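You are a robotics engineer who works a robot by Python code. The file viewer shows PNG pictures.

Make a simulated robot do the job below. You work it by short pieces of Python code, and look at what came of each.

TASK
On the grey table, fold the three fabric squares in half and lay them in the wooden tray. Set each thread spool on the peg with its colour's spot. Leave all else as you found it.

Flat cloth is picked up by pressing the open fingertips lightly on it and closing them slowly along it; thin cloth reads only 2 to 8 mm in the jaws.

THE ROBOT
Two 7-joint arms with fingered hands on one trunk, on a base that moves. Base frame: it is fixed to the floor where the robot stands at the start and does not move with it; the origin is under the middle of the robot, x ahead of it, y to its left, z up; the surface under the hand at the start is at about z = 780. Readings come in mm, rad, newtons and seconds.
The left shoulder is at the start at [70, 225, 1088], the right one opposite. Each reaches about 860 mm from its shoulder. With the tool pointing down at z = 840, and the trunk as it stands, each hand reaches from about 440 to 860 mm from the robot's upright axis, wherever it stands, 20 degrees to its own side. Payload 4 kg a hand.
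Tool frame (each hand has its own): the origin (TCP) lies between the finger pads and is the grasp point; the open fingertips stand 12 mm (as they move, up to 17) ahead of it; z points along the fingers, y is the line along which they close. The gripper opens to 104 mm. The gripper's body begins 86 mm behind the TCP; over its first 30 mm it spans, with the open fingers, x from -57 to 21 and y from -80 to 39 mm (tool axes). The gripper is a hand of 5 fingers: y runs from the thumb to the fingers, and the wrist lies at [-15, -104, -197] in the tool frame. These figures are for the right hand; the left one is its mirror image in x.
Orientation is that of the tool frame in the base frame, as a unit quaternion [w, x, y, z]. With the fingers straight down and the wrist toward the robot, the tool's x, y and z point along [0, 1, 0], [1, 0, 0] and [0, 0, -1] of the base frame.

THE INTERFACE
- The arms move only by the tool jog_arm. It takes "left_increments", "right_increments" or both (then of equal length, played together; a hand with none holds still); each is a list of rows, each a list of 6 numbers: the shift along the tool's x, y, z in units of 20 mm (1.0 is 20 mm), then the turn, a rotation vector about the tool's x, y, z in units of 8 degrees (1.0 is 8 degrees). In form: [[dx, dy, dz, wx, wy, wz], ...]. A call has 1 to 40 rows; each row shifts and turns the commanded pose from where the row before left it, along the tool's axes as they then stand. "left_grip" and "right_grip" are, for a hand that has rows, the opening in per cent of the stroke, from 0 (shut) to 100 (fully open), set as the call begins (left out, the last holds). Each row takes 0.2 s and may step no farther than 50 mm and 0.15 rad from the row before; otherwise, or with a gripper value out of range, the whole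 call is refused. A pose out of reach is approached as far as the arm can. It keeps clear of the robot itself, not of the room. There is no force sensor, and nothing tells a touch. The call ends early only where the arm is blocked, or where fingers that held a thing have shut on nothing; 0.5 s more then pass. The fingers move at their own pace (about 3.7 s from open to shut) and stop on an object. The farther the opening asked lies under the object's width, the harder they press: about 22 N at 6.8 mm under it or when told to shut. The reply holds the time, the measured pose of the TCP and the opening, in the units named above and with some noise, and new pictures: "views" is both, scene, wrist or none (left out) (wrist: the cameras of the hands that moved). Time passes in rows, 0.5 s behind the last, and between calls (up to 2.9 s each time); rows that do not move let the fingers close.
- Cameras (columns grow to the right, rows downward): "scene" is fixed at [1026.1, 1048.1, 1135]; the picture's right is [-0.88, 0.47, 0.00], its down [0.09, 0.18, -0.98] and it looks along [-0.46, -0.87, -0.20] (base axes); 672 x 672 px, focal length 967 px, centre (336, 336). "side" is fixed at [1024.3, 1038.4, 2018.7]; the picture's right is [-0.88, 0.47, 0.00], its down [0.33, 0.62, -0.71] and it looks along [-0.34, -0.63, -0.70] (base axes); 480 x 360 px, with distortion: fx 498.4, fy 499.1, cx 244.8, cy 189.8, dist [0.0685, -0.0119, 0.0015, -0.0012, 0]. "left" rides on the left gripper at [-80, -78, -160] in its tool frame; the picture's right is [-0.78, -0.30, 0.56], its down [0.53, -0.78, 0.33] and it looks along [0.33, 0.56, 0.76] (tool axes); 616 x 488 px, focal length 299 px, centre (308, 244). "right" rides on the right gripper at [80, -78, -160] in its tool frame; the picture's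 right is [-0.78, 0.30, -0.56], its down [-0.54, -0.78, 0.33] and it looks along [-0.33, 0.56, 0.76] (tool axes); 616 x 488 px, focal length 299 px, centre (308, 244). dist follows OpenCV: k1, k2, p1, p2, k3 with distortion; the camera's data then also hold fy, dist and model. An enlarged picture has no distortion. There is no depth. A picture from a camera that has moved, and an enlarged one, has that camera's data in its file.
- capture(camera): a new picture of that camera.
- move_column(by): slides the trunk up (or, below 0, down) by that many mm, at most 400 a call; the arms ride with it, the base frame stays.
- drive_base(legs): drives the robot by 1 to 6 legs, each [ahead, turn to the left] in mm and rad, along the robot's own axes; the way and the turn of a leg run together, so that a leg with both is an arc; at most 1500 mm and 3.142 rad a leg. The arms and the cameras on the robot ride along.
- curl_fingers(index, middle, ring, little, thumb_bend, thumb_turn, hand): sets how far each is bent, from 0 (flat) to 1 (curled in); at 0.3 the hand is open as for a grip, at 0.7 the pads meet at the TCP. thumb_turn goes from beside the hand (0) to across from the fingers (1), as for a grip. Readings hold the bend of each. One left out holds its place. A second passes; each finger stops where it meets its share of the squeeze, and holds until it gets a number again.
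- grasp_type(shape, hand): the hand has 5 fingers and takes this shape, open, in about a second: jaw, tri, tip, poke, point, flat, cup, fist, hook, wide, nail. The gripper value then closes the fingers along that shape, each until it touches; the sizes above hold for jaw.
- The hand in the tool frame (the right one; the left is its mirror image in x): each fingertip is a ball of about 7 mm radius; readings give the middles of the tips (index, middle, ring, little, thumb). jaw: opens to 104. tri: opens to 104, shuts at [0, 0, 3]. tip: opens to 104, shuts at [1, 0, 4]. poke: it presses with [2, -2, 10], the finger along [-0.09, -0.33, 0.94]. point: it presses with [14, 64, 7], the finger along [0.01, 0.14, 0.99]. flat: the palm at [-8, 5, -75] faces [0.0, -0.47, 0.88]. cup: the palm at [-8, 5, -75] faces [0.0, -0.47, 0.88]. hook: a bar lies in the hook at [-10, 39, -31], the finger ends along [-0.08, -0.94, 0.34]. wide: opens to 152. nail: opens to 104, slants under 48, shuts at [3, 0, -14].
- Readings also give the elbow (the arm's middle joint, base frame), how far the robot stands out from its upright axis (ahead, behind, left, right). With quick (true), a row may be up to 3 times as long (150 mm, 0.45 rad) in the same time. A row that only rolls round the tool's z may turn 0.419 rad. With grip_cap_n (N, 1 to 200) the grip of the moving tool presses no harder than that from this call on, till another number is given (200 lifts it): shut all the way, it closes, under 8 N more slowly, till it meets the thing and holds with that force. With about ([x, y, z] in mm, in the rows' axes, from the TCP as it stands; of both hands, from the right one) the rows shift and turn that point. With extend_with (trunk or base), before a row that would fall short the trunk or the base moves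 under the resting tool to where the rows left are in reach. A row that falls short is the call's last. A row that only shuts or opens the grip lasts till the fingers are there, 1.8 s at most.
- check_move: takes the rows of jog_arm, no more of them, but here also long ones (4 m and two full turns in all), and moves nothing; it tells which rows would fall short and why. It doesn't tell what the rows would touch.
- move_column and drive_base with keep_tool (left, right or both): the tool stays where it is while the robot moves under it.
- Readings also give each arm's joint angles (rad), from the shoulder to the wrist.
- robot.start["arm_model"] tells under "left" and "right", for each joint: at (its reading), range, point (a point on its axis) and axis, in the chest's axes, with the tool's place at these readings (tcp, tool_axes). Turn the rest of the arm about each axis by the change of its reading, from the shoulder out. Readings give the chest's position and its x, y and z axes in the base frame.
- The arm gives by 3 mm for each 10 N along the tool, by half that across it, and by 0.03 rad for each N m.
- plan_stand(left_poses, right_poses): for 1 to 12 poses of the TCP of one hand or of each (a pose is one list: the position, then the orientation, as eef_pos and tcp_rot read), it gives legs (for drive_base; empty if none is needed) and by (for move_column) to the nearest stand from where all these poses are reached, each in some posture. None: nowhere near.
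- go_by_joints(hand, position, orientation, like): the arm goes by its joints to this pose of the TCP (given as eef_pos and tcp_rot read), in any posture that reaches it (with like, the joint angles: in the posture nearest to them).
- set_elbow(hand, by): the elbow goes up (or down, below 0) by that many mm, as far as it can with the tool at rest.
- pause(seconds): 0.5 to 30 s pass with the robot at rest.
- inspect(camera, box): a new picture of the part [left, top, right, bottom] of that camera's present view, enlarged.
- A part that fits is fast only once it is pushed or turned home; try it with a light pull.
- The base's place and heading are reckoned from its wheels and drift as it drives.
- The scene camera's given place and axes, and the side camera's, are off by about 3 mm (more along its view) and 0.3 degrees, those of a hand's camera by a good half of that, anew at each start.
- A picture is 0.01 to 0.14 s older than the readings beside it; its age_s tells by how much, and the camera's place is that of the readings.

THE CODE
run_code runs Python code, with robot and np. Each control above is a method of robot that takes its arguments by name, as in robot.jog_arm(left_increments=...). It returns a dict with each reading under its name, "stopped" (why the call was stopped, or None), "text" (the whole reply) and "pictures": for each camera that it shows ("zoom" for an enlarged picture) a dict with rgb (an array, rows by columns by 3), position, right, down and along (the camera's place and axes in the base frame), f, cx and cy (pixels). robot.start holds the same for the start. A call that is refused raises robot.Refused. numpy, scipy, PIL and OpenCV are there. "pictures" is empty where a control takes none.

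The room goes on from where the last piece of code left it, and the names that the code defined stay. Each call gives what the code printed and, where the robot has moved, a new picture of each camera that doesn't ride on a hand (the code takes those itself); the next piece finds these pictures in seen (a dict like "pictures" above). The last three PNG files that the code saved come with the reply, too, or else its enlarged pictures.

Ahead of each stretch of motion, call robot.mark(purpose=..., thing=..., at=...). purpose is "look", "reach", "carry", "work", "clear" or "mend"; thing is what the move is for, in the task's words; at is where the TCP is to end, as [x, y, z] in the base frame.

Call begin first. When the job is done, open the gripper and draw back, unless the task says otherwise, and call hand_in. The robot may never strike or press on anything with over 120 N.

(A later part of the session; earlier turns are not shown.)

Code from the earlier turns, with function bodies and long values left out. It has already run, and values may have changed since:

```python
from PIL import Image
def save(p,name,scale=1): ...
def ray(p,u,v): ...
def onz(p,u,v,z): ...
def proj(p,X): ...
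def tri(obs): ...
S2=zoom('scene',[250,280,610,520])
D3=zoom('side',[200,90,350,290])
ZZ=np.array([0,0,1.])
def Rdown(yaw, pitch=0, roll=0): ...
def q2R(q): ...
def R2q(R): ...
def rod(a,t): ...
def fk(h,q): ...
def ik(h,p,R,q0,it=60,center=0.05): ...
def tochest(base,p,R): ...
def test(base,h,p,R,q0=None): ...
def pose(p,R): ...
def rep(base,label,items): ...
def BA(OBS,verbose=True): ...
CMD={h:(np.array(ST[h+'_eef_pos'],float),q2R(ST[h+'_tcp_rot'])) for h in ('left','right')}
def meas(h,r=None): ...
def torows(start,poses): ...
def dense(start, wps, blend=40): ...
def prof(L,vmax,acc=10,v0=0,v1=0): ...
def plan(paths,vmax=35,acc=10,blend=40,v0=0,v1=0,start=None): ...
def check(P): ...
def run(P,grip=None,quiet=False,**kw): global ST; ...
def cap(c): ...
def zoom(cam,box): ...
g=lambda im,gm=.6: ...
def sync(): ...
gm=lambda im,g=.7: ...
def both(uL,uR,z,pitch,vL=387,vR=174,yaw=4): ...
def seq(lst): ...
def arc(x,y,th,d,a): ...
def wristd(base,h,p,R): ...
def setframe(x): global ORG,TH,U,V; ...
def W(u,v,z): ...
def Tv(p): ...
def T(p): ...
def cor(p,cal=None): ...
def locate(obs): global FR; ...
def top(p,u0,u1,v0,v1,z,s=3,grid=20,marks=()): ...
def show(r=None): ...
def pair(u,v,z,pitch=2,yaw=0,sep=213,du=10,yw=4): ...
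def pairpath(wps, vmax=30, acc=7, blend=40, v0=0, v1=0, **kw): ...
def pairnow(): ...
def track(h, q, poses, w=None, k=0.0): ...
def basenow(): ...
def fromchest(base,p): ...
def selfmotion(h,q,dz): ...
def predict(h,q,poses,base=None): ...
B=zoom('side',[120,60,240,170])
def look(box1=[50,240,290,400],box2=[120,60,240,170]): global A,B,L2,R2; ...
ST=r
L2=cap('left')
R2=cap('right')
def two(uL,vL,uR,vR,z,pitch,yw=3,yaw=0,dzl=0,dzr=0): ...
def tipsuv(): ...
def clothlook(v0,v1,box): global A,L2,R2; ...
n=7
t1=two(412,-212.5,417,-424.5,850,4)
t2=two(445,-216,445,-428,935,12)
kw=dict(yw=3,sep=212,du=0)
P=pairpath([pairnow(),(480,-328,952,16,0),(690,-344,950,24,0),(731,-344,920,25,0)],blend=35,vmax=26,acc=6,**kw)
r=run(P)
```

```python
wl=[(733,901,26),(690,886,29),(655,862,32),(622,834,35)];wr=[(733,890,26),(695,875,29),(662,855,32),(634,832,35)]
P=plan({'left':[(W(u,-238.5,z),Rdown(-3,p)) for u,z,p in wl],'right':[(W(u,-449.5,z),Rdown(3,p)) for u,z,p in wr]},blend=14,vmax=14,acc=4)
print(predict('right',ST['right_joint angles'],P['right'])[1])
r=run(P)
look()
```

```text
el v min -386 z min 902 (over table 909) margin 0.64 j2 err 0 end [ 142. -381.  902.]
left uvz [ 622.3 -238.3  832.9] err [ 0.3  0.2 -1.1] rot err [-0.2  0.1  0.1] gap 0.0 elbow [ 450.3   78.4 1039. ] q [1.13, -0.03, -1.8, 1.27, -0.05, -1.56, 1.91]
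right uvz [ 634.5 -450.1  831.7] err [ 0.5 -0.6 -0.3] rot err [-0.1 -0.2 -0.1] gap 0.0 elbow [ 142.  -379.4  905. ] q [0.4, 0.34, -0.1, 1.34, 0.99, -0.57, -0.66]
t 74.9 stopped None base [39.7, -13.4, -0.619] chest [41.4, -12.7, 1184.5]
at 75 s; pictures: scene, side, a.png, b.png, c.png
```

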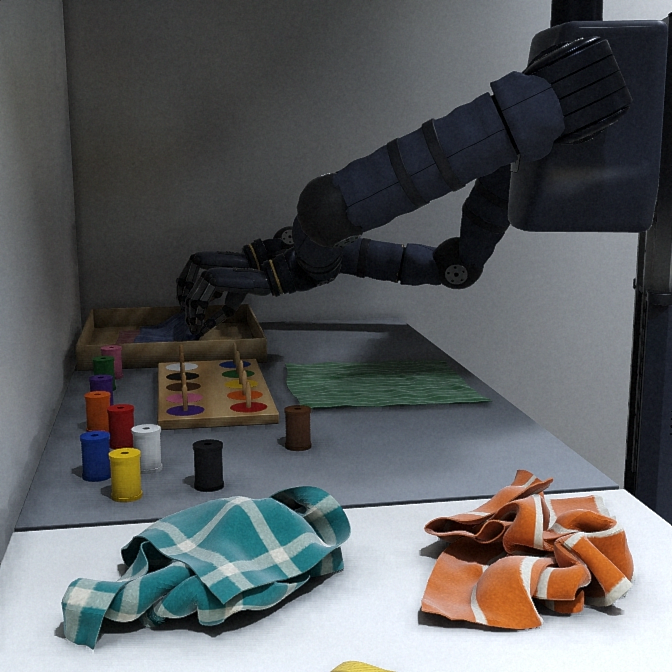

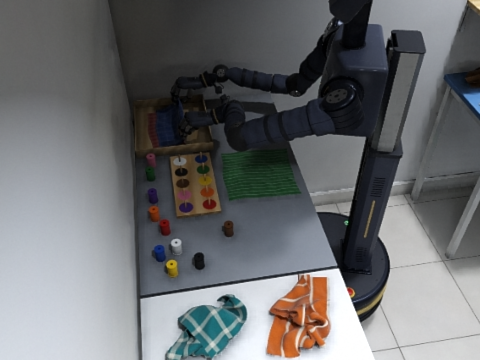

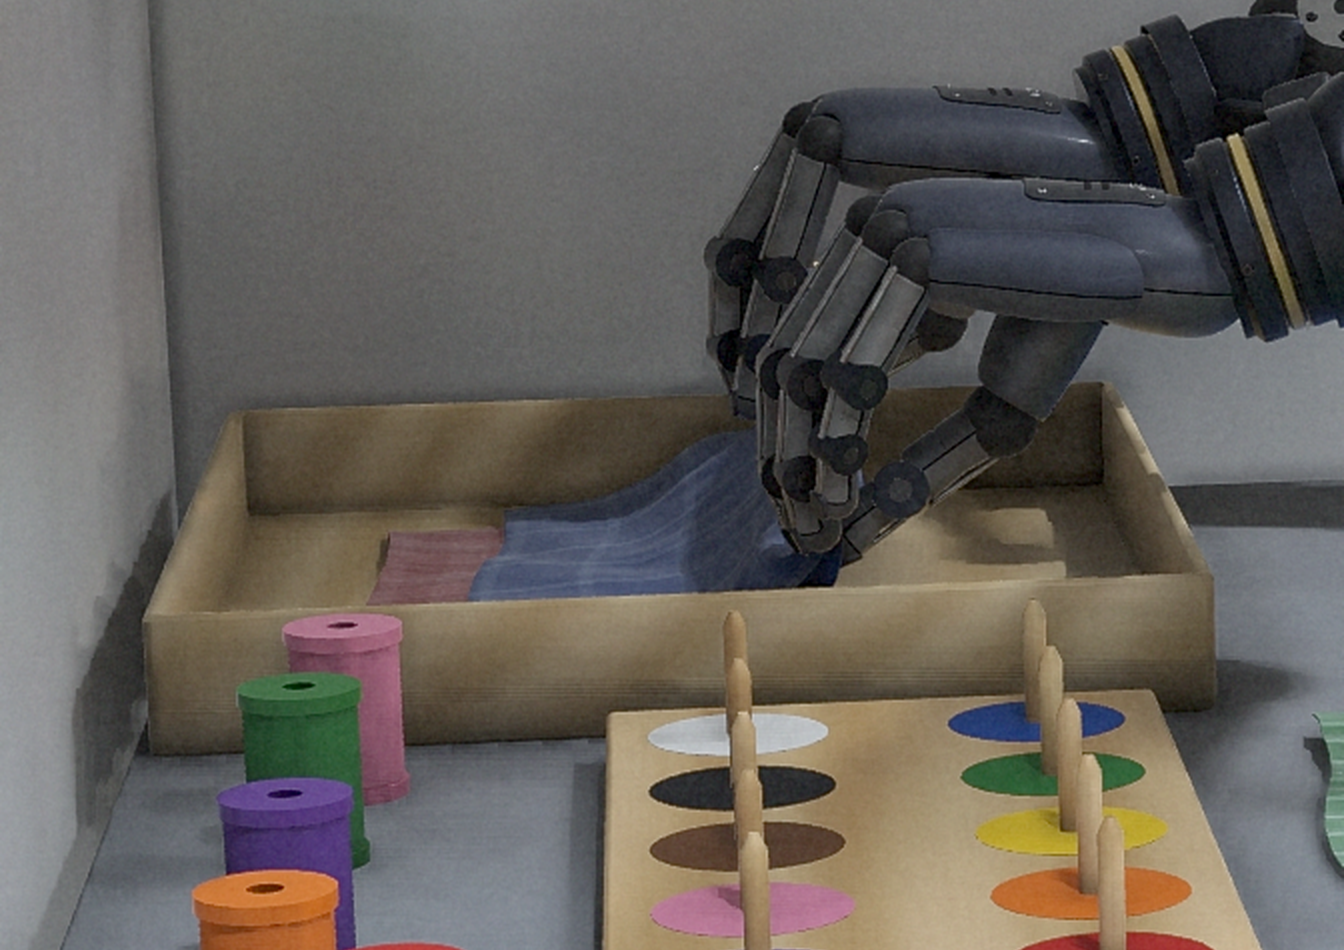

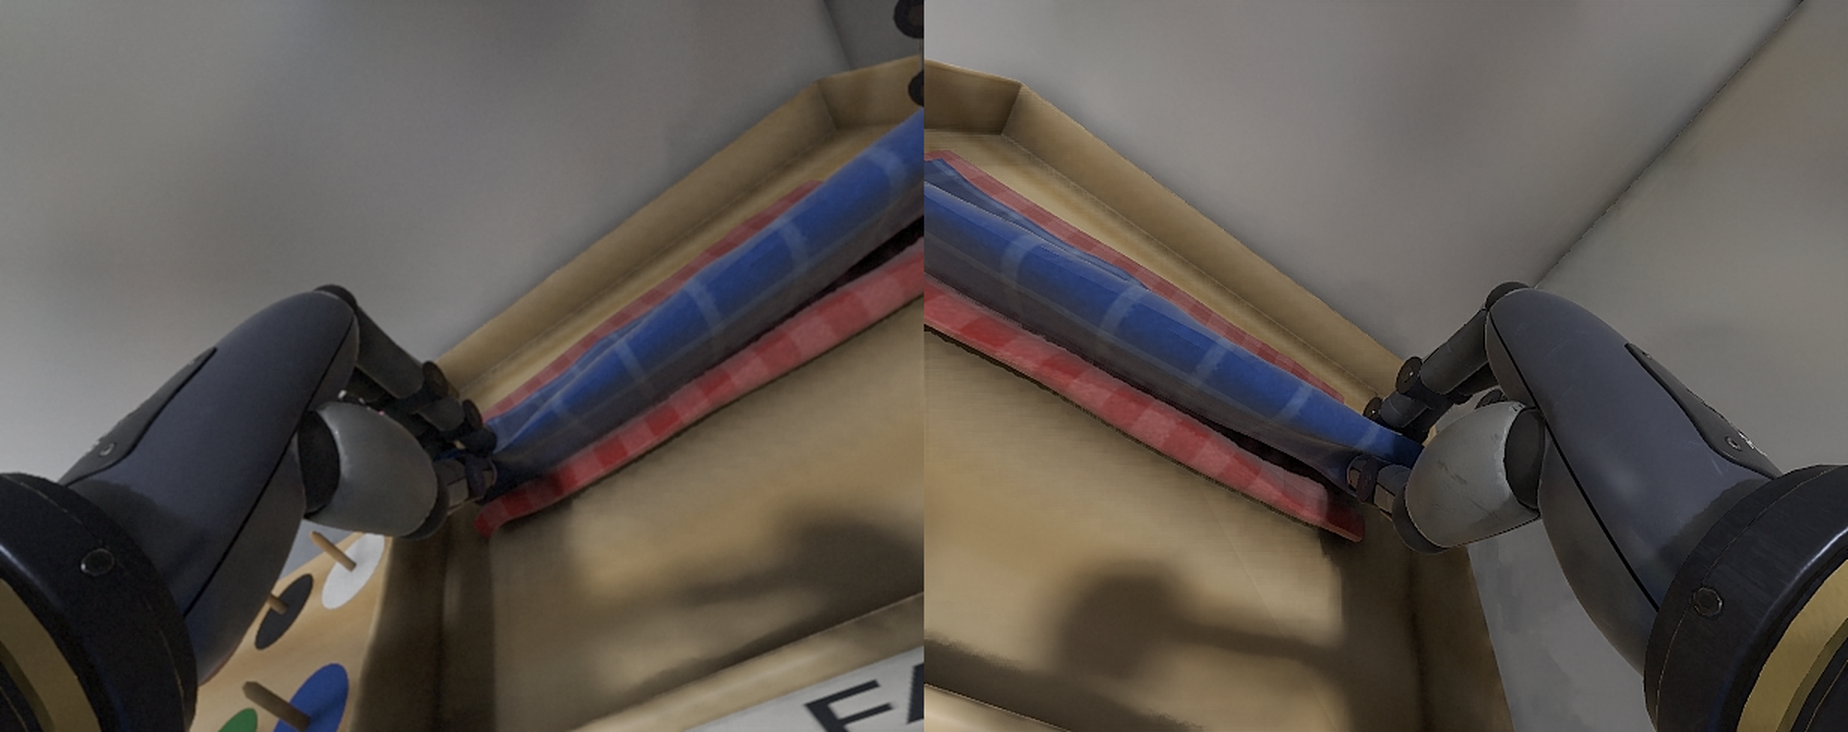

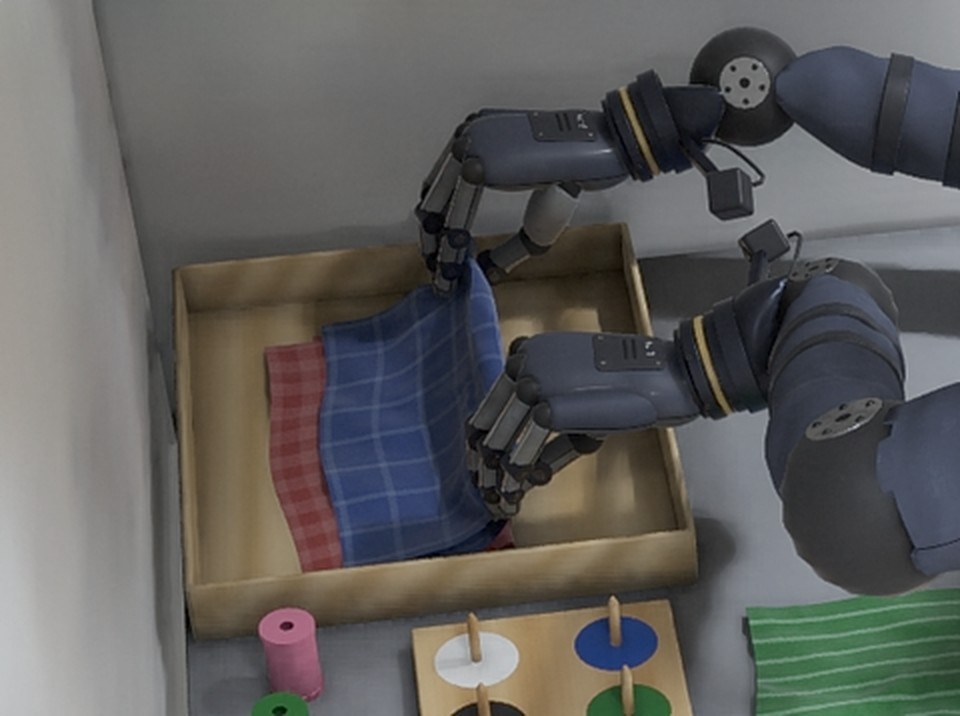

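```python
robot.mark(purpose='clear',thing='blue fabric square',at=W(555,-236,880).tolist())
P=plan({'left':[(W(578,-238.5,834),Rdown(-3,35)),(W(552,-232,880),Rdown(-3,27))],'right':[(W(582,-449.5,833),Rdown(3,35)),(W(556,-443,880),Rdown(3,27))]},blend=12,vmax=10,acc=3)
r=run(P,grip={'left':28,'right':28})
look()
Image.fromarray(gm(np.hstack([top(L2,500,820,-520,-170,800,1.8),top(R2,500,820,-520,-170,800,1.8),top(B,500,820,-520,-170,800,1.8)]))).save('b.png')
kw=dict(yw=3,sep=212,du=0)
for dcol in (110,140):
    b=list(basenow());b[3]+=dcol;s0=pairnow();s0[2]+=dcol
    for h in ('left','right'):
        q=ST[h+'_joint angles']
        for n,w in {'hover':[s0,(420,-40,900,8,-1),(367,-15,835,1.5,-1.5)],'grip':[(367,-15,835,1.5,-1.5),(367,-15,791,1.5,-1.5),(415,-16,791,2,-1.5)],'lift':[(415,-16,791,2,-1.5),(418,-16,850,4,-1.5),(455,-60,945,12,0)],'carry':[(455,-60,945,12,0),(690,-344,955,24,0),(715,-344,915,25,0)],'lay':[(715,-344,915,25,0),(610,-344,840,35,0),(570,-344,840,35,0),(552,-338,885,25,0)]}.items():
            qs,s=predict(h,q,pairpath(w,**kw)[h],tuple(b));q=qs[-1];print(dcol,h,n,s)
```

```text
left uvz [ 552.4 -232.2  879.6] err [ 0.4 -0.2 -0.4] rot err [-0.1  0.1 -0.1] gap 29.8 elbow [ 454.6   91.4 1037.9] q [1.12, 0.01, -1.64, 1.58, 0.03, -1.79, 1.76]
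right uvz [ 556.2 -444.8  879.3] err [ 0.2 -1.8 -0.7] rot err [ 0.1 -0.3  0.1] gap 27.4 elbow [  91.9 -396.6  900. ] q [0.26, 0.44, -0.0, 1.74, 0.78, -0.9, -0.32]
t 78.1 stopped None base [39.7, -13.4, -0.619] chest [41.3, -12.9, 1183.7]
110 left hover el v min 93 z min 1121 (over table 1121) margin 0.10 j4 err 0 end [ 391.  380. 1124.]
110 left grip el v min 374 z min 1117 (over table 1117) margin 0.18 j4 err 0 end [ 398.  375. 1127.]
110 left lift el v min 352 z min 1128 (over table 1128) margin 0.06 j4 err 0 end [ 434.  352. 1157.]
110 left carry el v min 66 z min 1151 (over table 1151) margin 0.07 j4 err 0 end [ 450.   66. 1151.]
110 left lay el v min 61 z min 1087 (over table 1087) margin 0.29 j2 err 0 end [ 429.   86. 1105.]
110 right hover el v min -396 z min 964 (over table 0) margin 0.33 j4 err 0 end [ -47. -191.  979.]
110 right grip el v min -195 z min 969 (over table 0) margin 0.35 j2 err 0 end [  -4. -194.  969.]
110 right lift el v min -216 z min 964 (over table 0) margin 0.31 j4 err 0 end [  44. -216.  964.]
110 right carry el v min -371 z min 964 (over table 995) margin 0.32 j4 err 0 end [ 247. -367. 1069.]
110 right lay el v min -372 z min 991 (over table 1017) margin 0.60 j2 err 0 end [  81. -372.  994.]
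140 left hover el v min 93 z min 1145 (over table 1145) margin 0.14 j6 err 0 end [ 390.  373. 1145.]
140 left grip el v min 364 z min 1136 (over table 1136) margin 0.28 j4 err 0 end [ 397.  364. 1145.]
140 left lift el v min 350 z min 1146 (over table 1146) margin 0.13 j4 err 0 end [ 430.  350. 1177.]
140 left carry el v min 55 z min 1169 (over table 1169) margin 0.14 j4 err 0 end [ 437.   55. 1169.]
140 left lay el v min 49 z min 1106 (over table 1106) margin 0.24 j2 err 0 end [ 418.   82. 1124.]
140 right hover el v min -396 z min 995 (over table 0) margin 0.35 j2 err 0 end [ -52. -179. 1013.]
140 right grip el v min -183 z min 1001 (over table 0) margin 0.32 j2 err 0 end [  -6. -182. 1001.]
140 right lift el v min -207 z min 995 (over table 0) margin 0.31 j2 err 0 end [  28. -207.  995.]
140 right carry el v min -372 z min 993 (over table 1031) margin 0.36 j2 err 0 end [ 252. -367. 1102.]
140 right lay el v min -374 z min 1020 (over table 1037) margin 0.60 j2 err 0 end [  79. -374. 1025.]
at 78 s; pictures: scene, side, a.png, c.png, b.png
```

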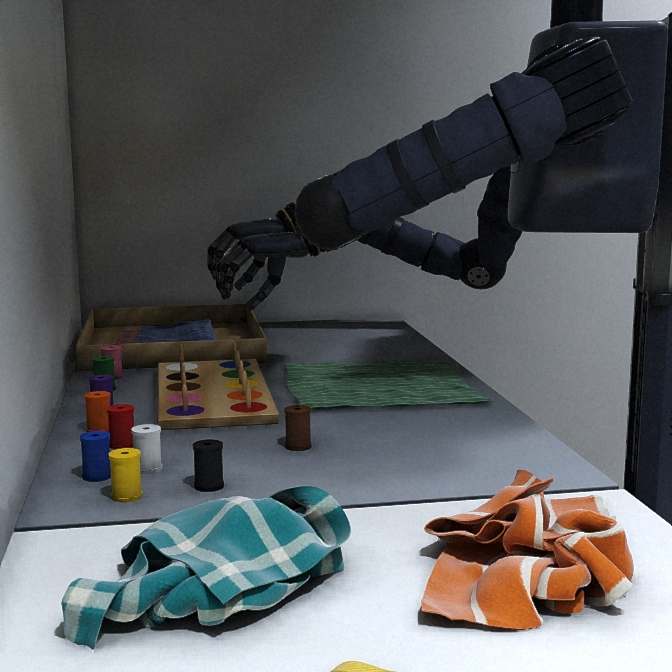

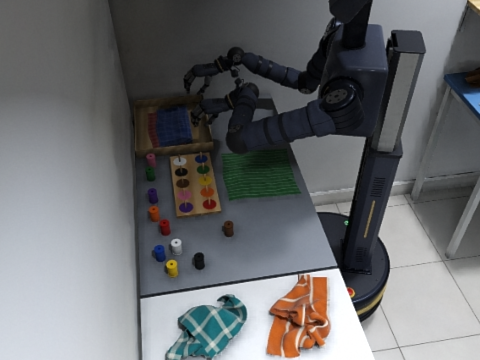

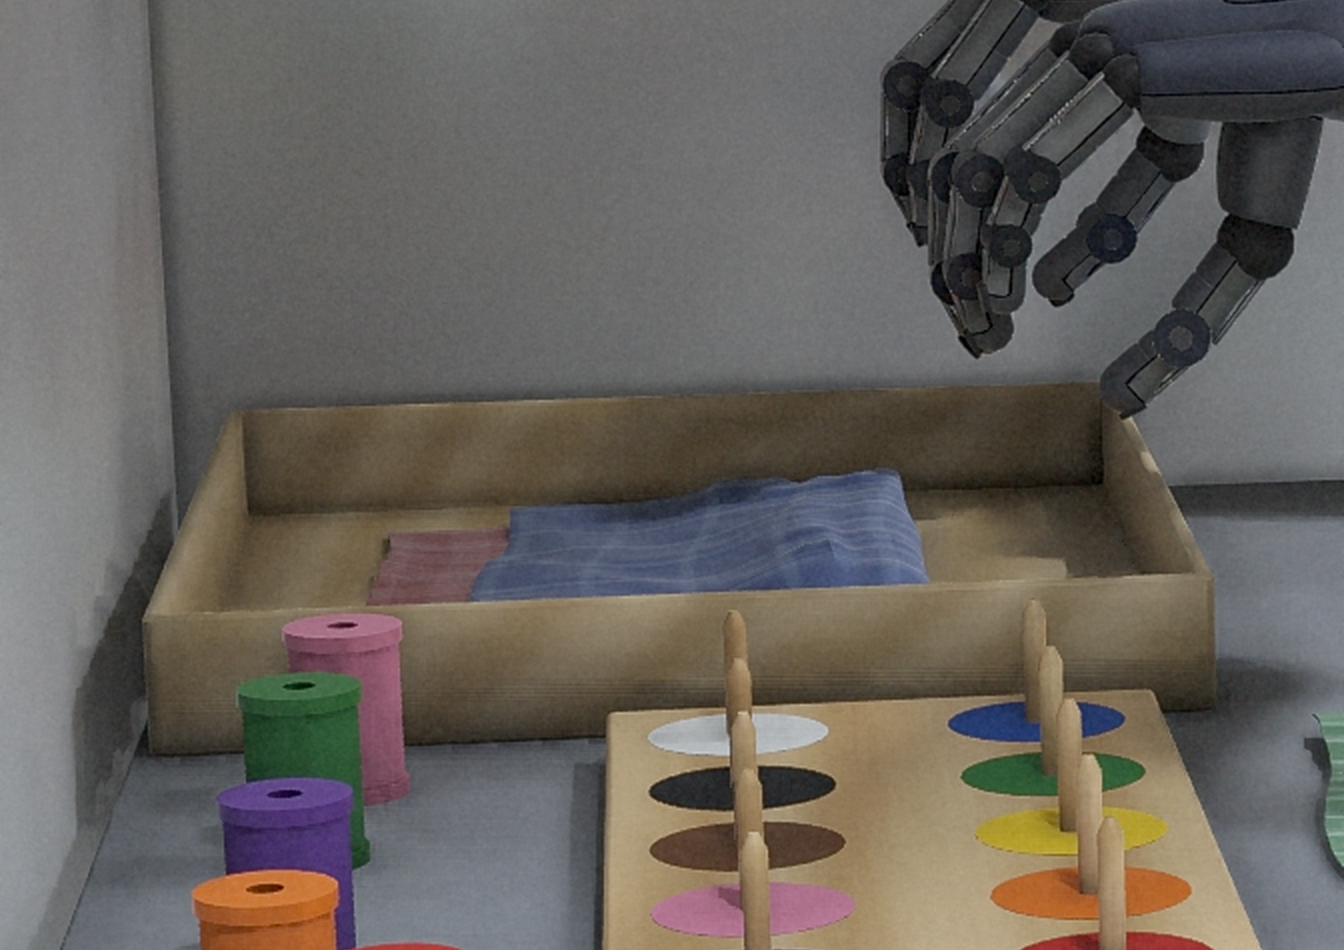

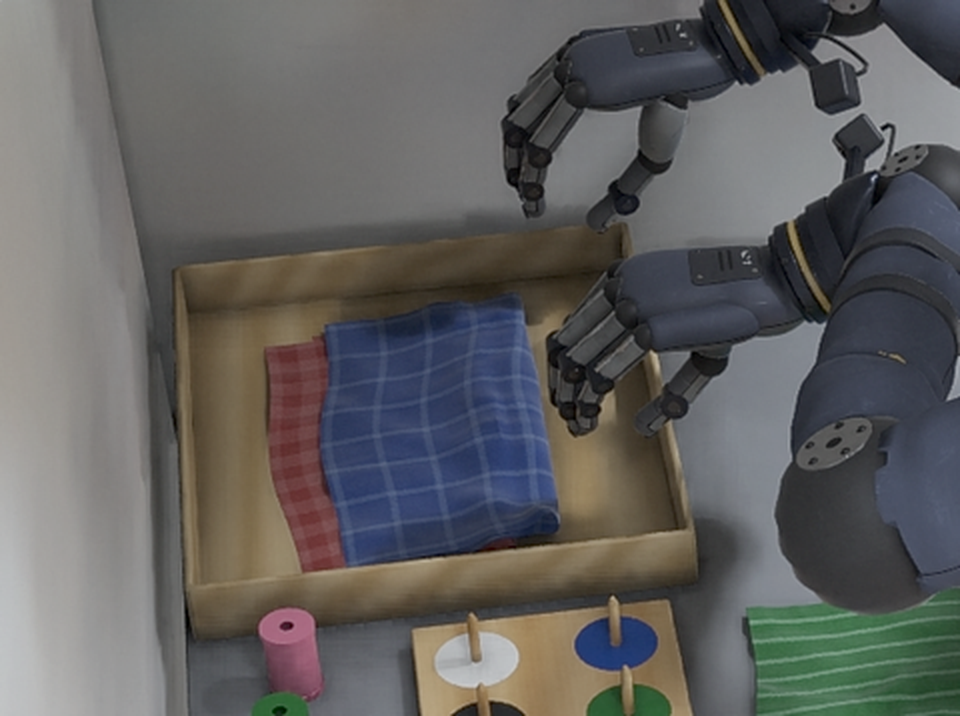

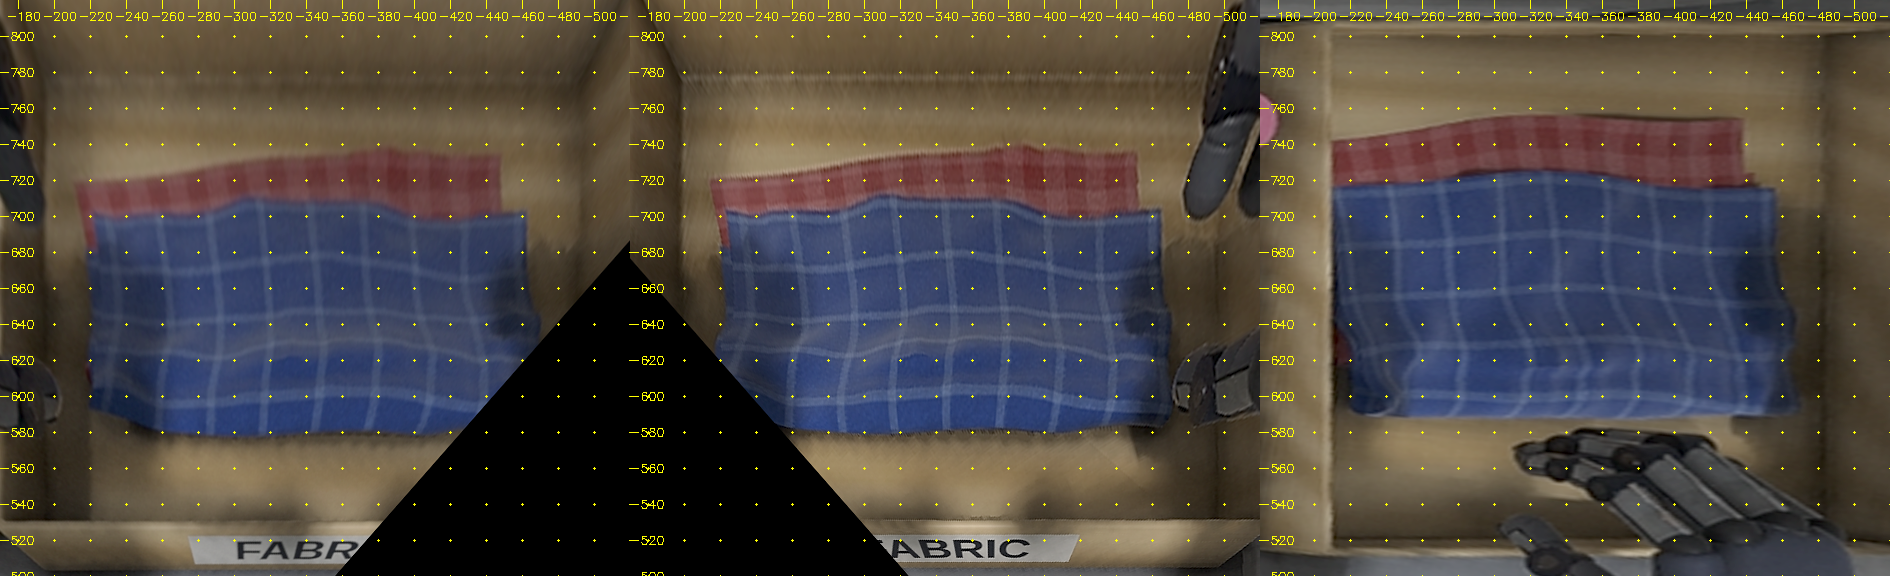

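```python
robot.mark(purpose='reach',thing='green fabric square',at=W(369,90,791).tolist())
r=robot.move_column(by=140);ST=r
for h in CMD: CMD[h]=(CMD[h][0]+ZZ*140,CMD[h][1])
show();sync()
kw=dict(yw=3,sep=212,du=0)
full=pairpath([pairnow(),(430,-60,900,8,-1),(367,-15,835,1.5,-1.5),(367,-15,791,1.5,-1.5),(415,-16,791,2,-1.5),(418,-16,850,4,-1.5),(455,-60,945,12,0),(690,-344,955,24,0),(700,-344,915,25,0),(595,-344,840,35,0)],blend=10,vmax=45,**kw)
print(len(full['left']),check(full))
P=pairpath([pairnow(),(430,-60,900,8,-1),(367,-15,835,1.5,-1.5)],blend=60,vmax=32,**kw)
for h in P: print(h,predict(h,ST[h+'_joint angles'],P[h])[1])
```

```text
left uvz [ 552.5 -232.9 1018.6] err [ 0.5 -0.9 -1.4] rot err [-0.1  0.1 -0.1] gap 29.8 elbow [ 454.9   90.4 1178. ] q [1.12, 0.01, -1.65, 1.58, 0.03, -1.79, 1.76]
right uvz [ 556.8 -444.5 1018.8] err [ 0.8 -1.5 -1.2] rot err [ 0.2 -0.2  0.1] gap 27.4 elbow [  93.2 -394.1 1038. ] q [0.26, 0.43, 0.0, 1.74, 0.78, -0.91, -0.34]
t 80.3 stopped None base [39.7, -13.4, -0.619] chest [41.6, -13.0, 1323.6]
34 every row is in reach
left fingertips at the last pose, as now bent (base frame): [[510.0, -420.0, 851.0], [517.0, -405.0, 851.0], [521.0, -388.0, 854.0], [521.0, -373.0, 865.0], [478.0, -402.0, 825.0]]
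right fingertips at the last pose, as now bent (base frame): [[448.0, -611.0, 850.0], [444.0, -627.0, 850.0], [438.0, -642.0, 854.0], [429.0, -656.0, 866.0], [411.0, -607.0, 825.0]]
left el v min 92 z min 1144 (over table 1144) margin 0.15 j6 err 0 end [ 390.  373. 1144.]
right el v min -393 z min 994 (over table 0) margin 0.34 j2 err 0 end [ -53. -175. 1013.]
at 80 s; pictures: scene, side
```

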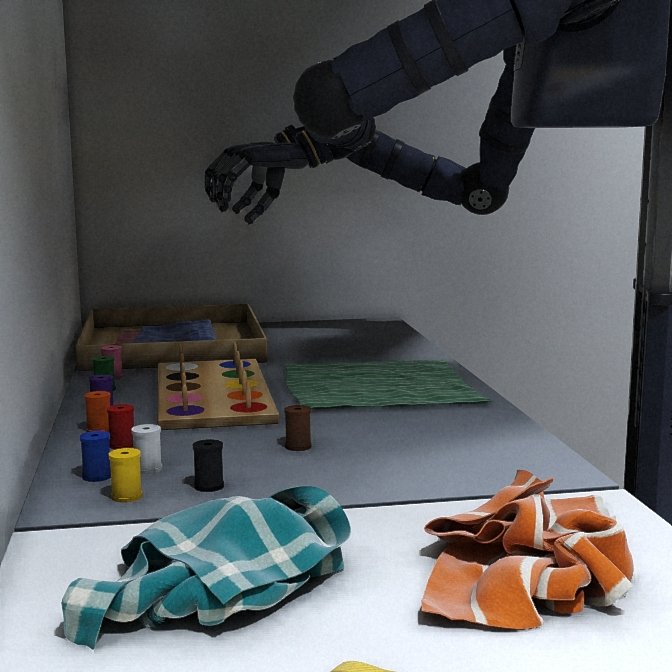

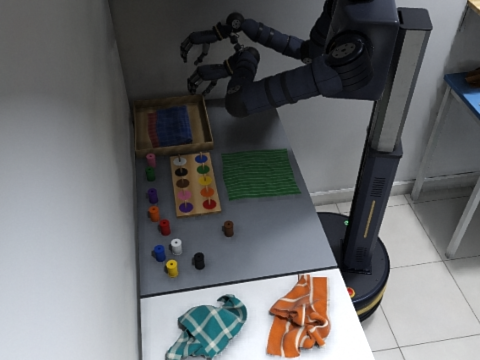

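```python
r=run(P,grip={'left':80,'right':80})
L2=cap('left');R2=cap('right');Image.fromarray(np.hstack([gm(L2['rgb']),gm(R2['rgb'])])).resize((1848,732),Image.LANCZOS).save('b.png')
Image.fromarray(gm(np.hstack([top(L2,215,520,-165,135,786,2.8),top(R2,215,520,-165,135,786,2.8)]))).save('a.png')
Image.fromarray(gm(np.hstack([top(D3,215,520,-165,135,786,2.4),top(S2,215,520,-165,135,786,2.4)]))).save('c.png')
```

```text
left uvz [368.7  92.5 836.3] err [-1.1  1.6  1.3] rot err [-0.1 -0.3  0.4] gap 85.0 elbow [ 387.1  375.4 1143. ] q [0.72, 0.85, -2.0, 2.24, -0.22, -1.57, 2.08]
right uvz [ 364.4 -120.2  835. ] err [0.2 0.7 0. ] rot err [-0.3 -0.1 -0. ] gap 84.2 elbow [ -20.5 -279.5 1003. ] q [-0.19, 0.23, -0.75, 2.01, -0.28, -1.12, 0.5]
t 84.2 stopped None base [39.7, -13.4, -0.619] chest [41.4, -12.3, 1324.0]
at 84 s; pictures: scene, side, b.png, a.png, c.png
```

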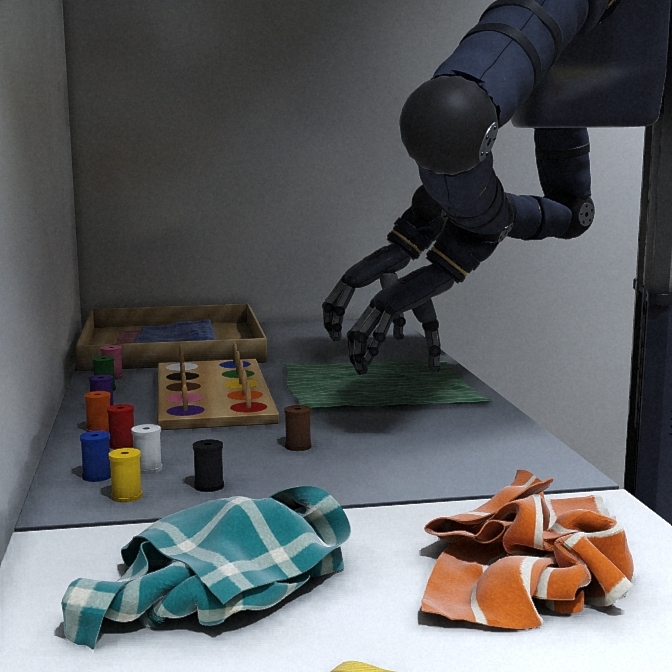

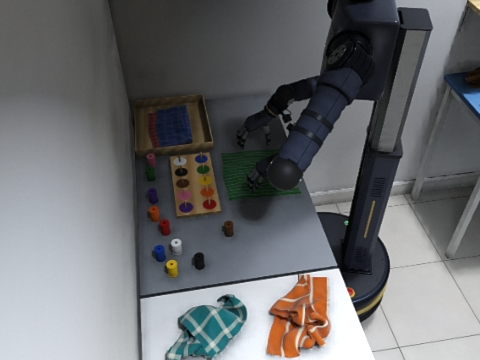

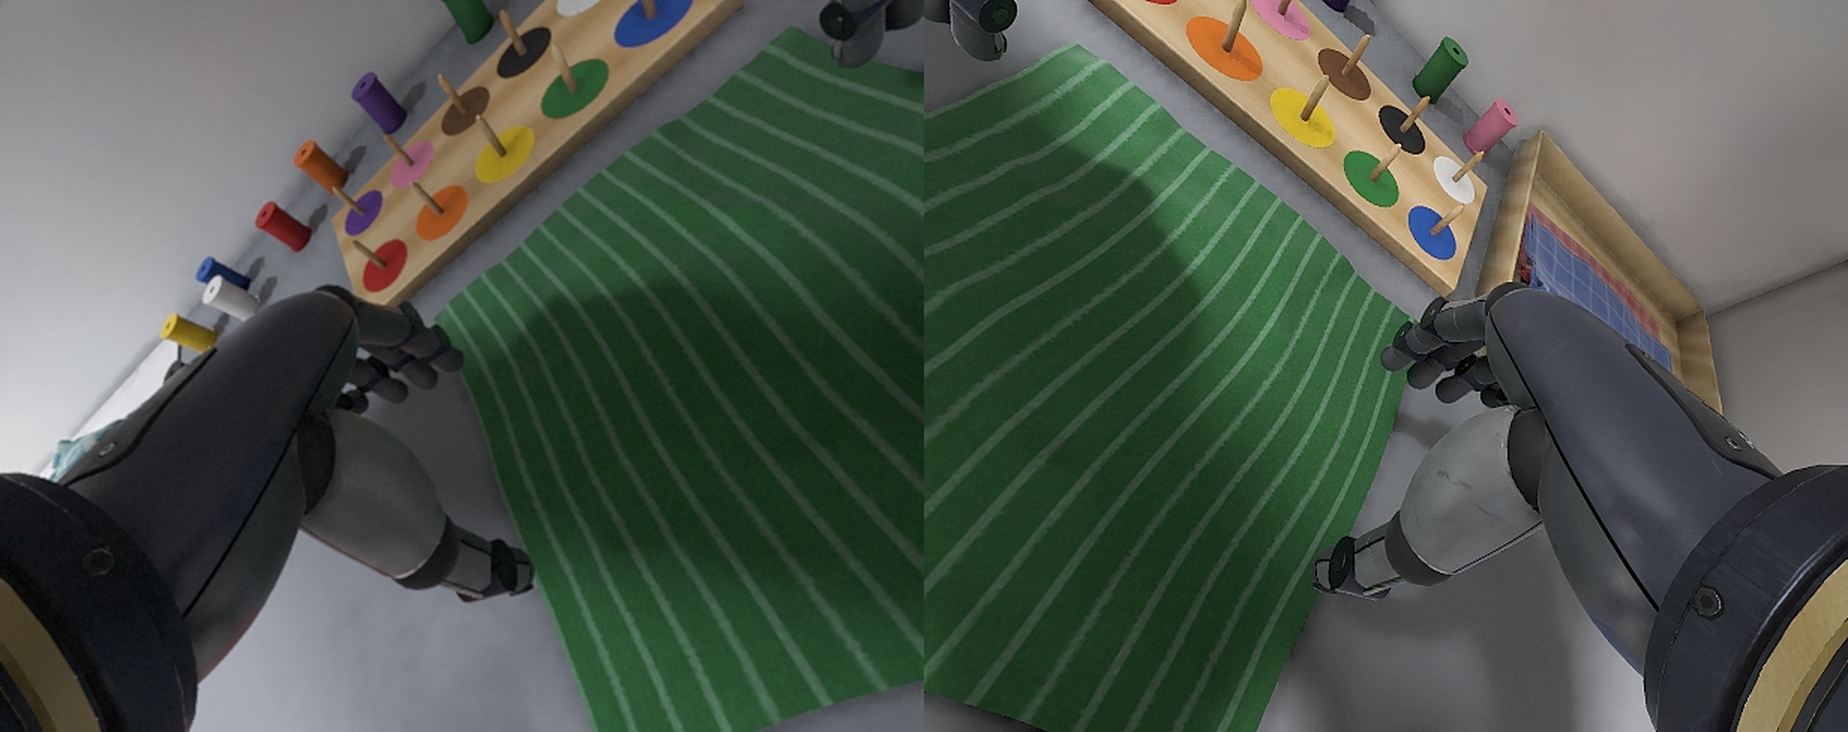

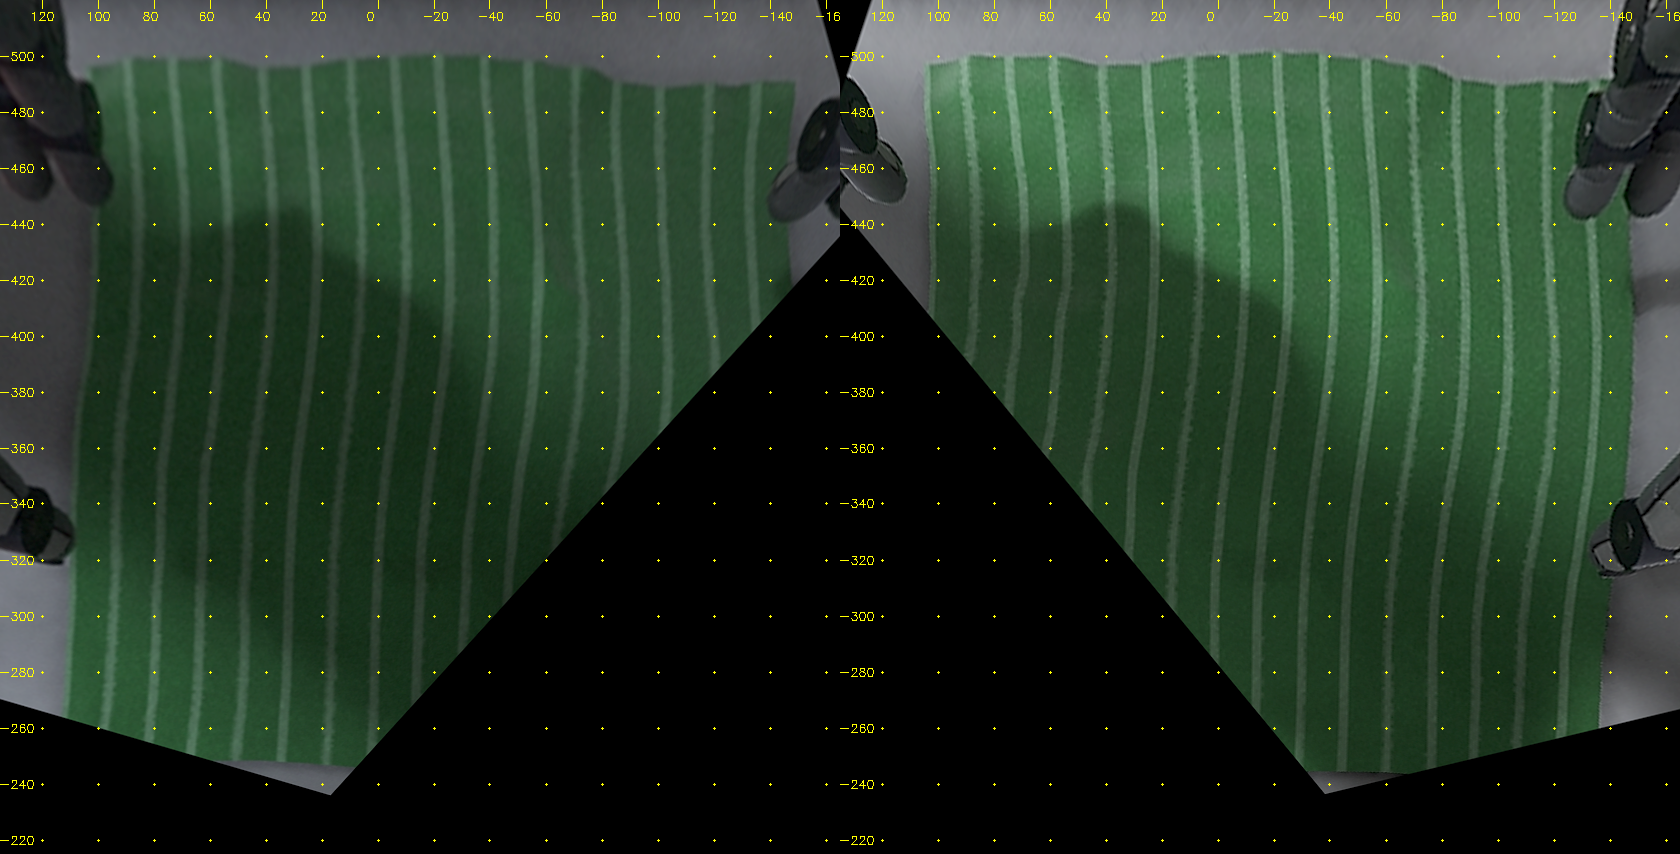

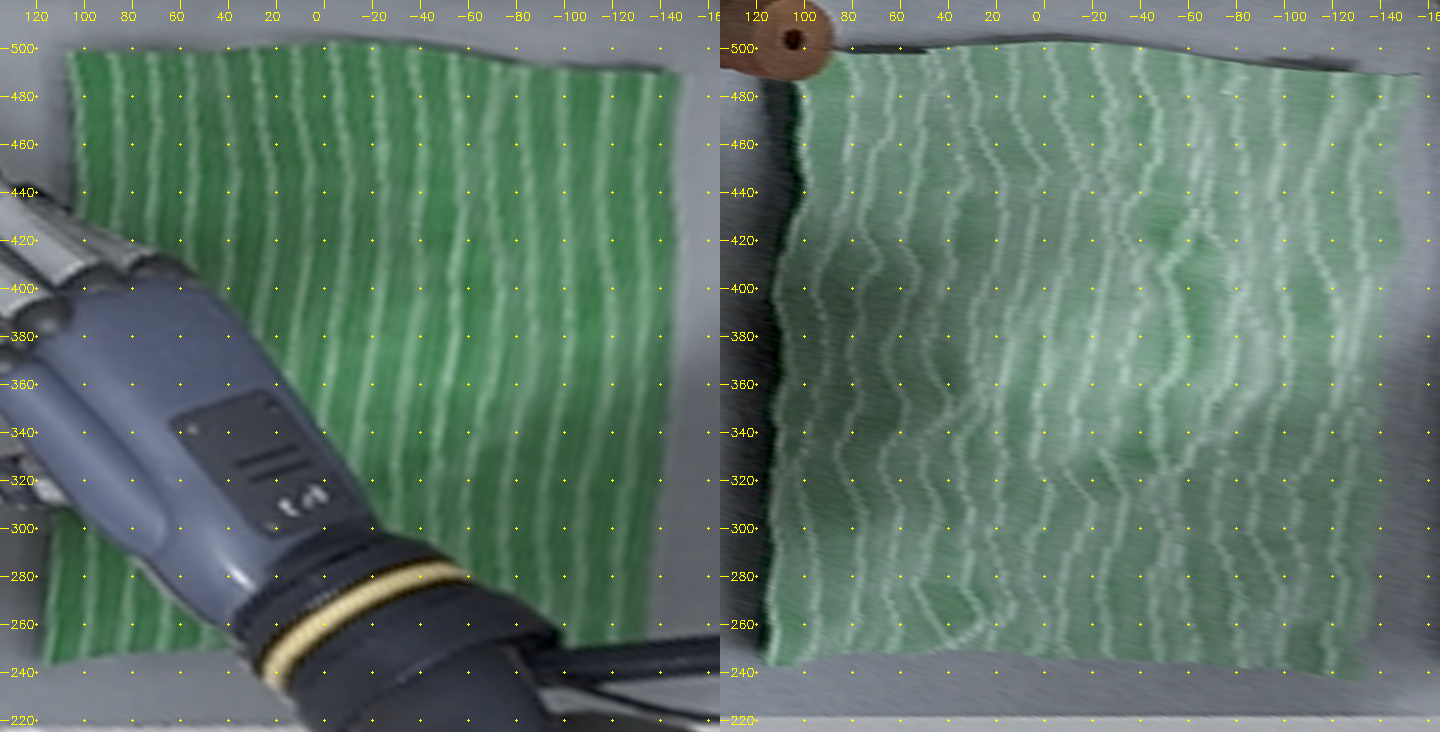

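```python
tg=two(375,85,368,-124,791,1.5,yaw=-2.5)
r=run(plan({h:[tg[h]] for h in tg},vmax=14,acc=4))
ez=[(meas(h)[0]-CMD[h][0])[2] for h in ('left','right')]
if all(0.6<e<2.6 for e in ez):
    robot.mark(purpose='work',thing='green fabric square',at=W(420,83,791).tolist())
    r=run(seq([two(375+d,85-d*.04,368+d,-124-d*.04,791.2,1.5+min(d/15,1)*.5,yaw=-2.5) for d in np.linspace(0,24,10)[1:]]),grip={'left':35,'right':35})
    if r['stopped']: sync()
tipsuv()
clothlook(-165,130,[275,310,500,420])
```

```text
left uvz [374.7  85.9 792.7] err [-0.3  0.9  1.7] rot err [-0.2 -0.3  0.4] gap 84.8 elbow [ 384.4  360.8 1128. ] q [0.68, 0.79, -2.01, 2.08, -0.25, -1.47, 2.12]
right uvz [ 368.8 -123.4  792.4] err [0.8 0.6 1.4] rot err [-0.3 -0.  -0. ] gap 84.2 elbow [ -19.8 -275.  1001. ] q [-0.19, 0.22, -0.74, 1.87, -0.3, -0.99, 0.55]
t 85.9 stopped None base [39.7, -13.4, -0.619] chest [41.1, -12.1, 1323.7]
left uvz [397.9  85.  793.2] err [-1.1  0.9  2. ] rot err [-0.  -0.1  0.3] gap 35.9 elbow [ 390.1  362.7 1136. ] q [0.72, 0.8, -1.98, 2.05, -0.21, -1.42, 2.09]
right uvz [ 392.7 -124.3  792.3] err [0.7 0.6 1.1] rot err [-0.3 -0.  -0. ] gap 14.3 elbow [   8.5 -288.  1000. ] q [-0.09, 0.23, -0.79, 1.82, -0.27, -1.0, 0.6]
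t 88.1 stopped None base [39.7, -13.4, -0.619] chest [40.8, -12.2, 1324.1]
left index [421.9  76.3 789.6] middle [424.8  93.6 789.9] thumb [373.   87.3 789.7]
right index [ 401.9 -118.5  788.5] middle [ 403.6 -135.6  787.9] thumb [ 375.9 -124.   789.7]
at 88 s; pictures: scene, side, a.png, c.png
```

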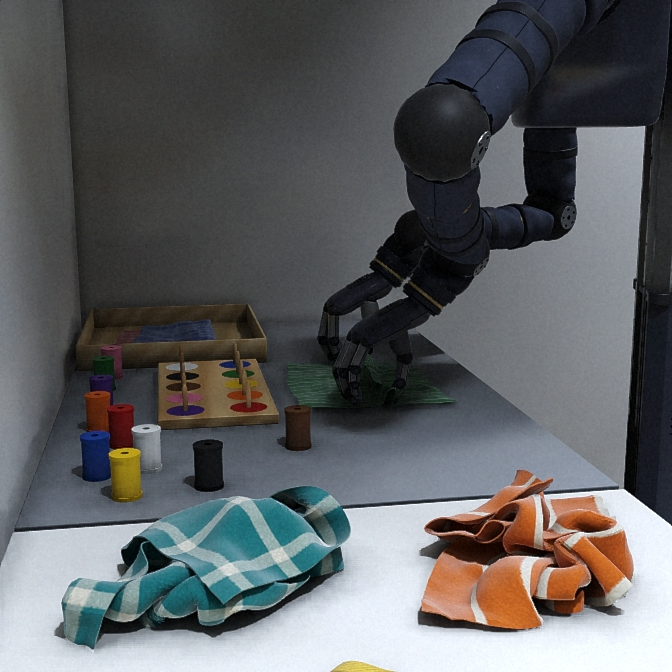

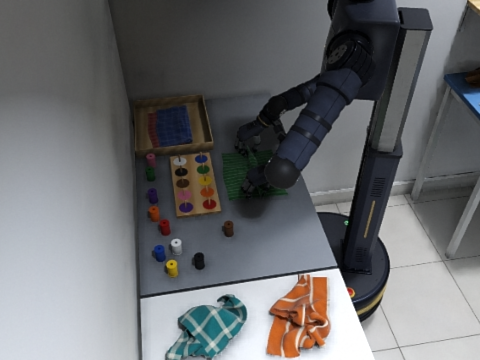

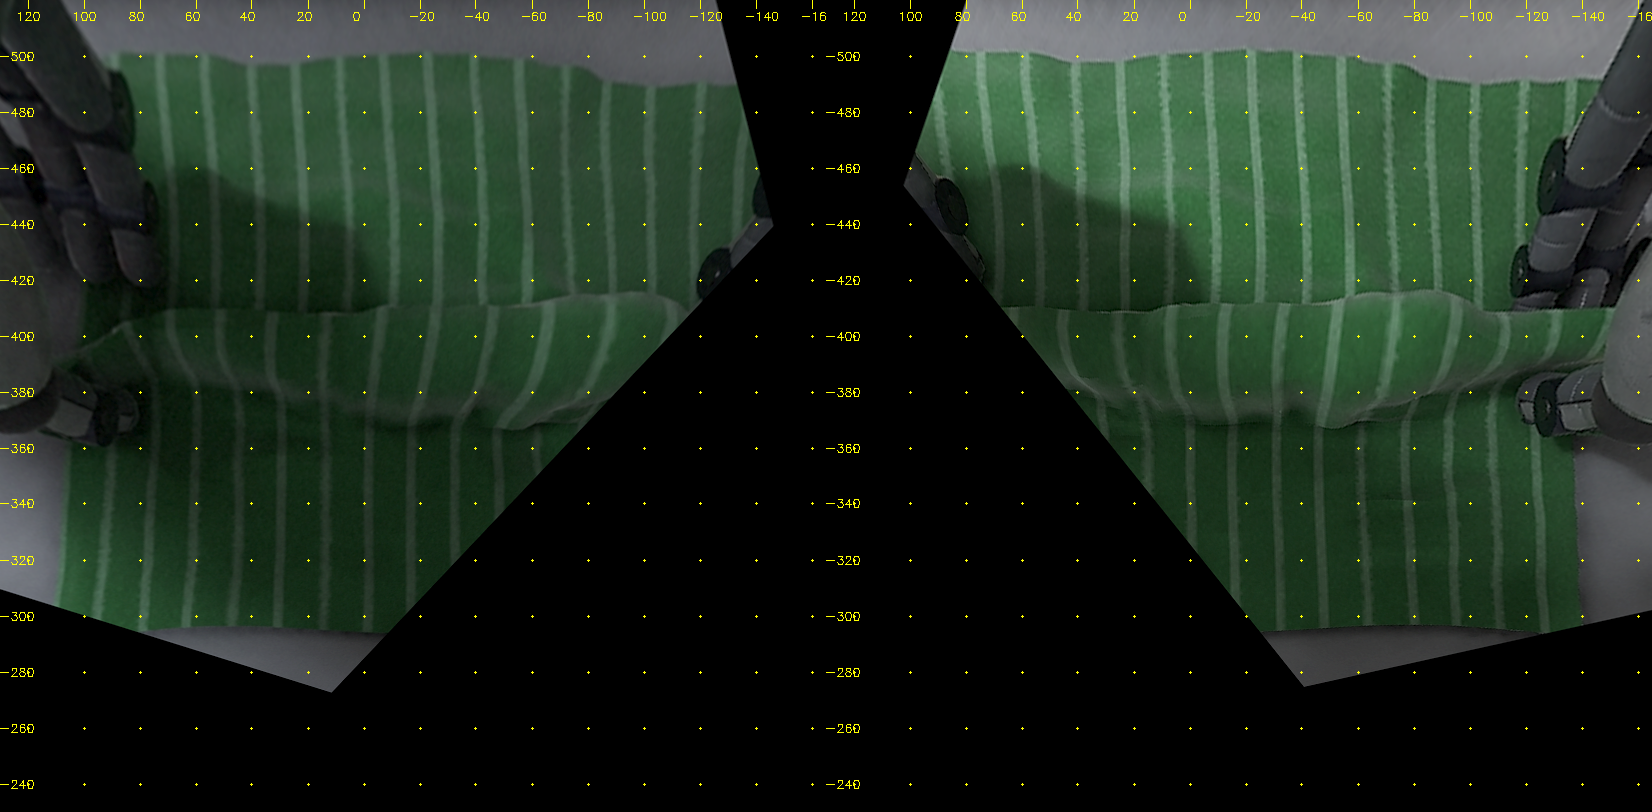

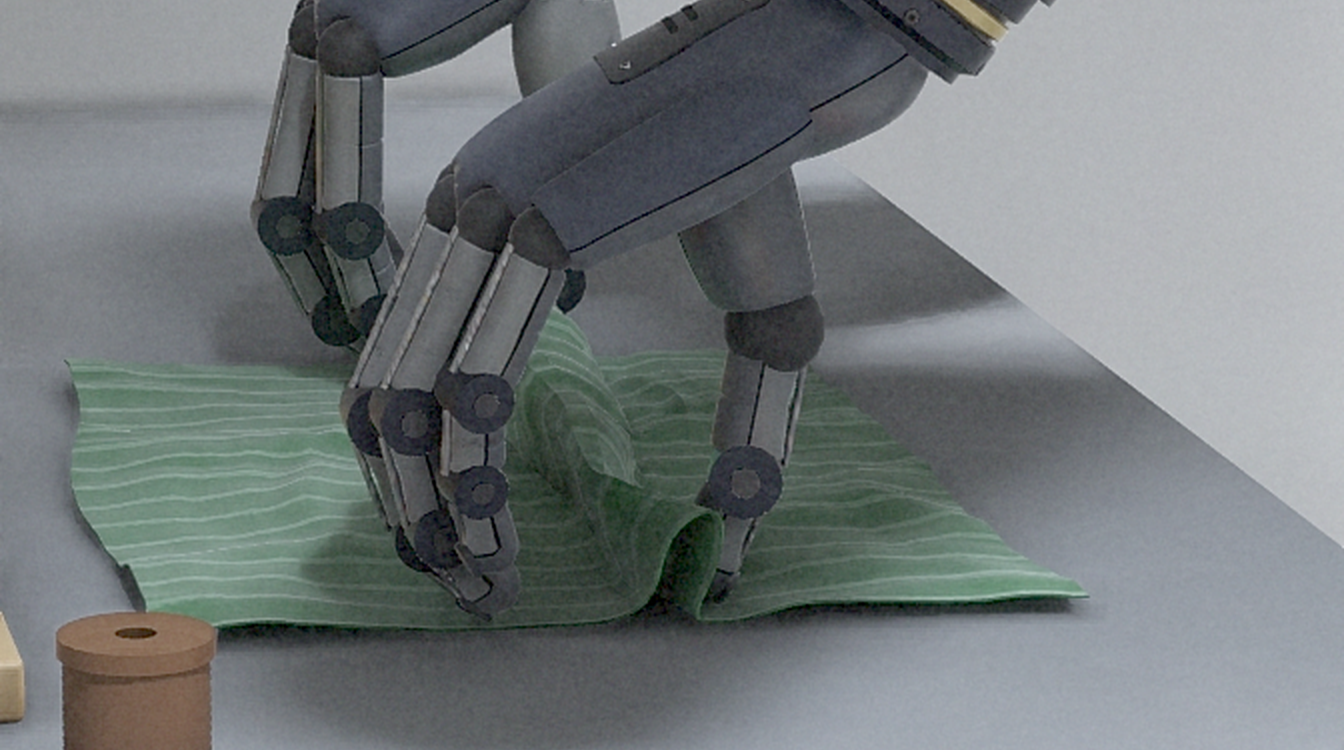

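```python
r=run({'right':[two(0,0,392+d,-125,791.5,2,yaw=-2.5)['right'] for d in (4,8,11)]},quiet=True)
if r['stopped']: sync()
tipsuv();print(r['right_finger_gap'])
n=8
r=run(seq([two(399+27*i/n,84-i/n,403+min(3*i,13),-125,791.8,2,yaw=-2.5) for i in range(1,n+1)]),grip={'left':0,'right':0})
if r['stopped']: sync()
tipsuv()
clothlook(-165,130,[275,310,500,420])
```

```text
left index [422.3  76.1 789.7] middle [425.2  93.4 790. ] thumb [373.4  87.  789.8]
right index [ 428.8 -118.8  789.2] middle [ 428.8 -135.   790.6] thumb [ 376.3 -123.5  789.5]
38.9
left uvz [426.3  83.5 793.9] err [0.3 0.5 2.1] rot err [-0.1 -0.2  0.3] gap 0.0 elbow [ 397.1  363.9 1144. ] q [0.76, 0.82, -1.95, 2.02, -0.16, -1.35, 2.06]
right uvz [ 415.1 -123.9  793. ] err [-0.9  1.1  1.2] rot err [-0.1  0.4  0.1] gap 7.8 elbow [  39.1 -298.1  999. ] q [0.01, 0.23, -0.83, 1.76, -0.23, -1.03, 0.64]
t 91.3 stopped None base [39.7, -13.4, -0.619] chest [40.6, -11.9, 1323.8]
left index [427.6  75.7 788.9] middle [425.7  93.8 791.9] thumb [425.8  83.9 792.4]
right index [ 414.8 -118.4  790. ] middle [ 414.3 -135.2  788.6] thumb [ 381.7 -124.6  789.3]
at 94 s; pictures: scene, side, a.png, c.png
```

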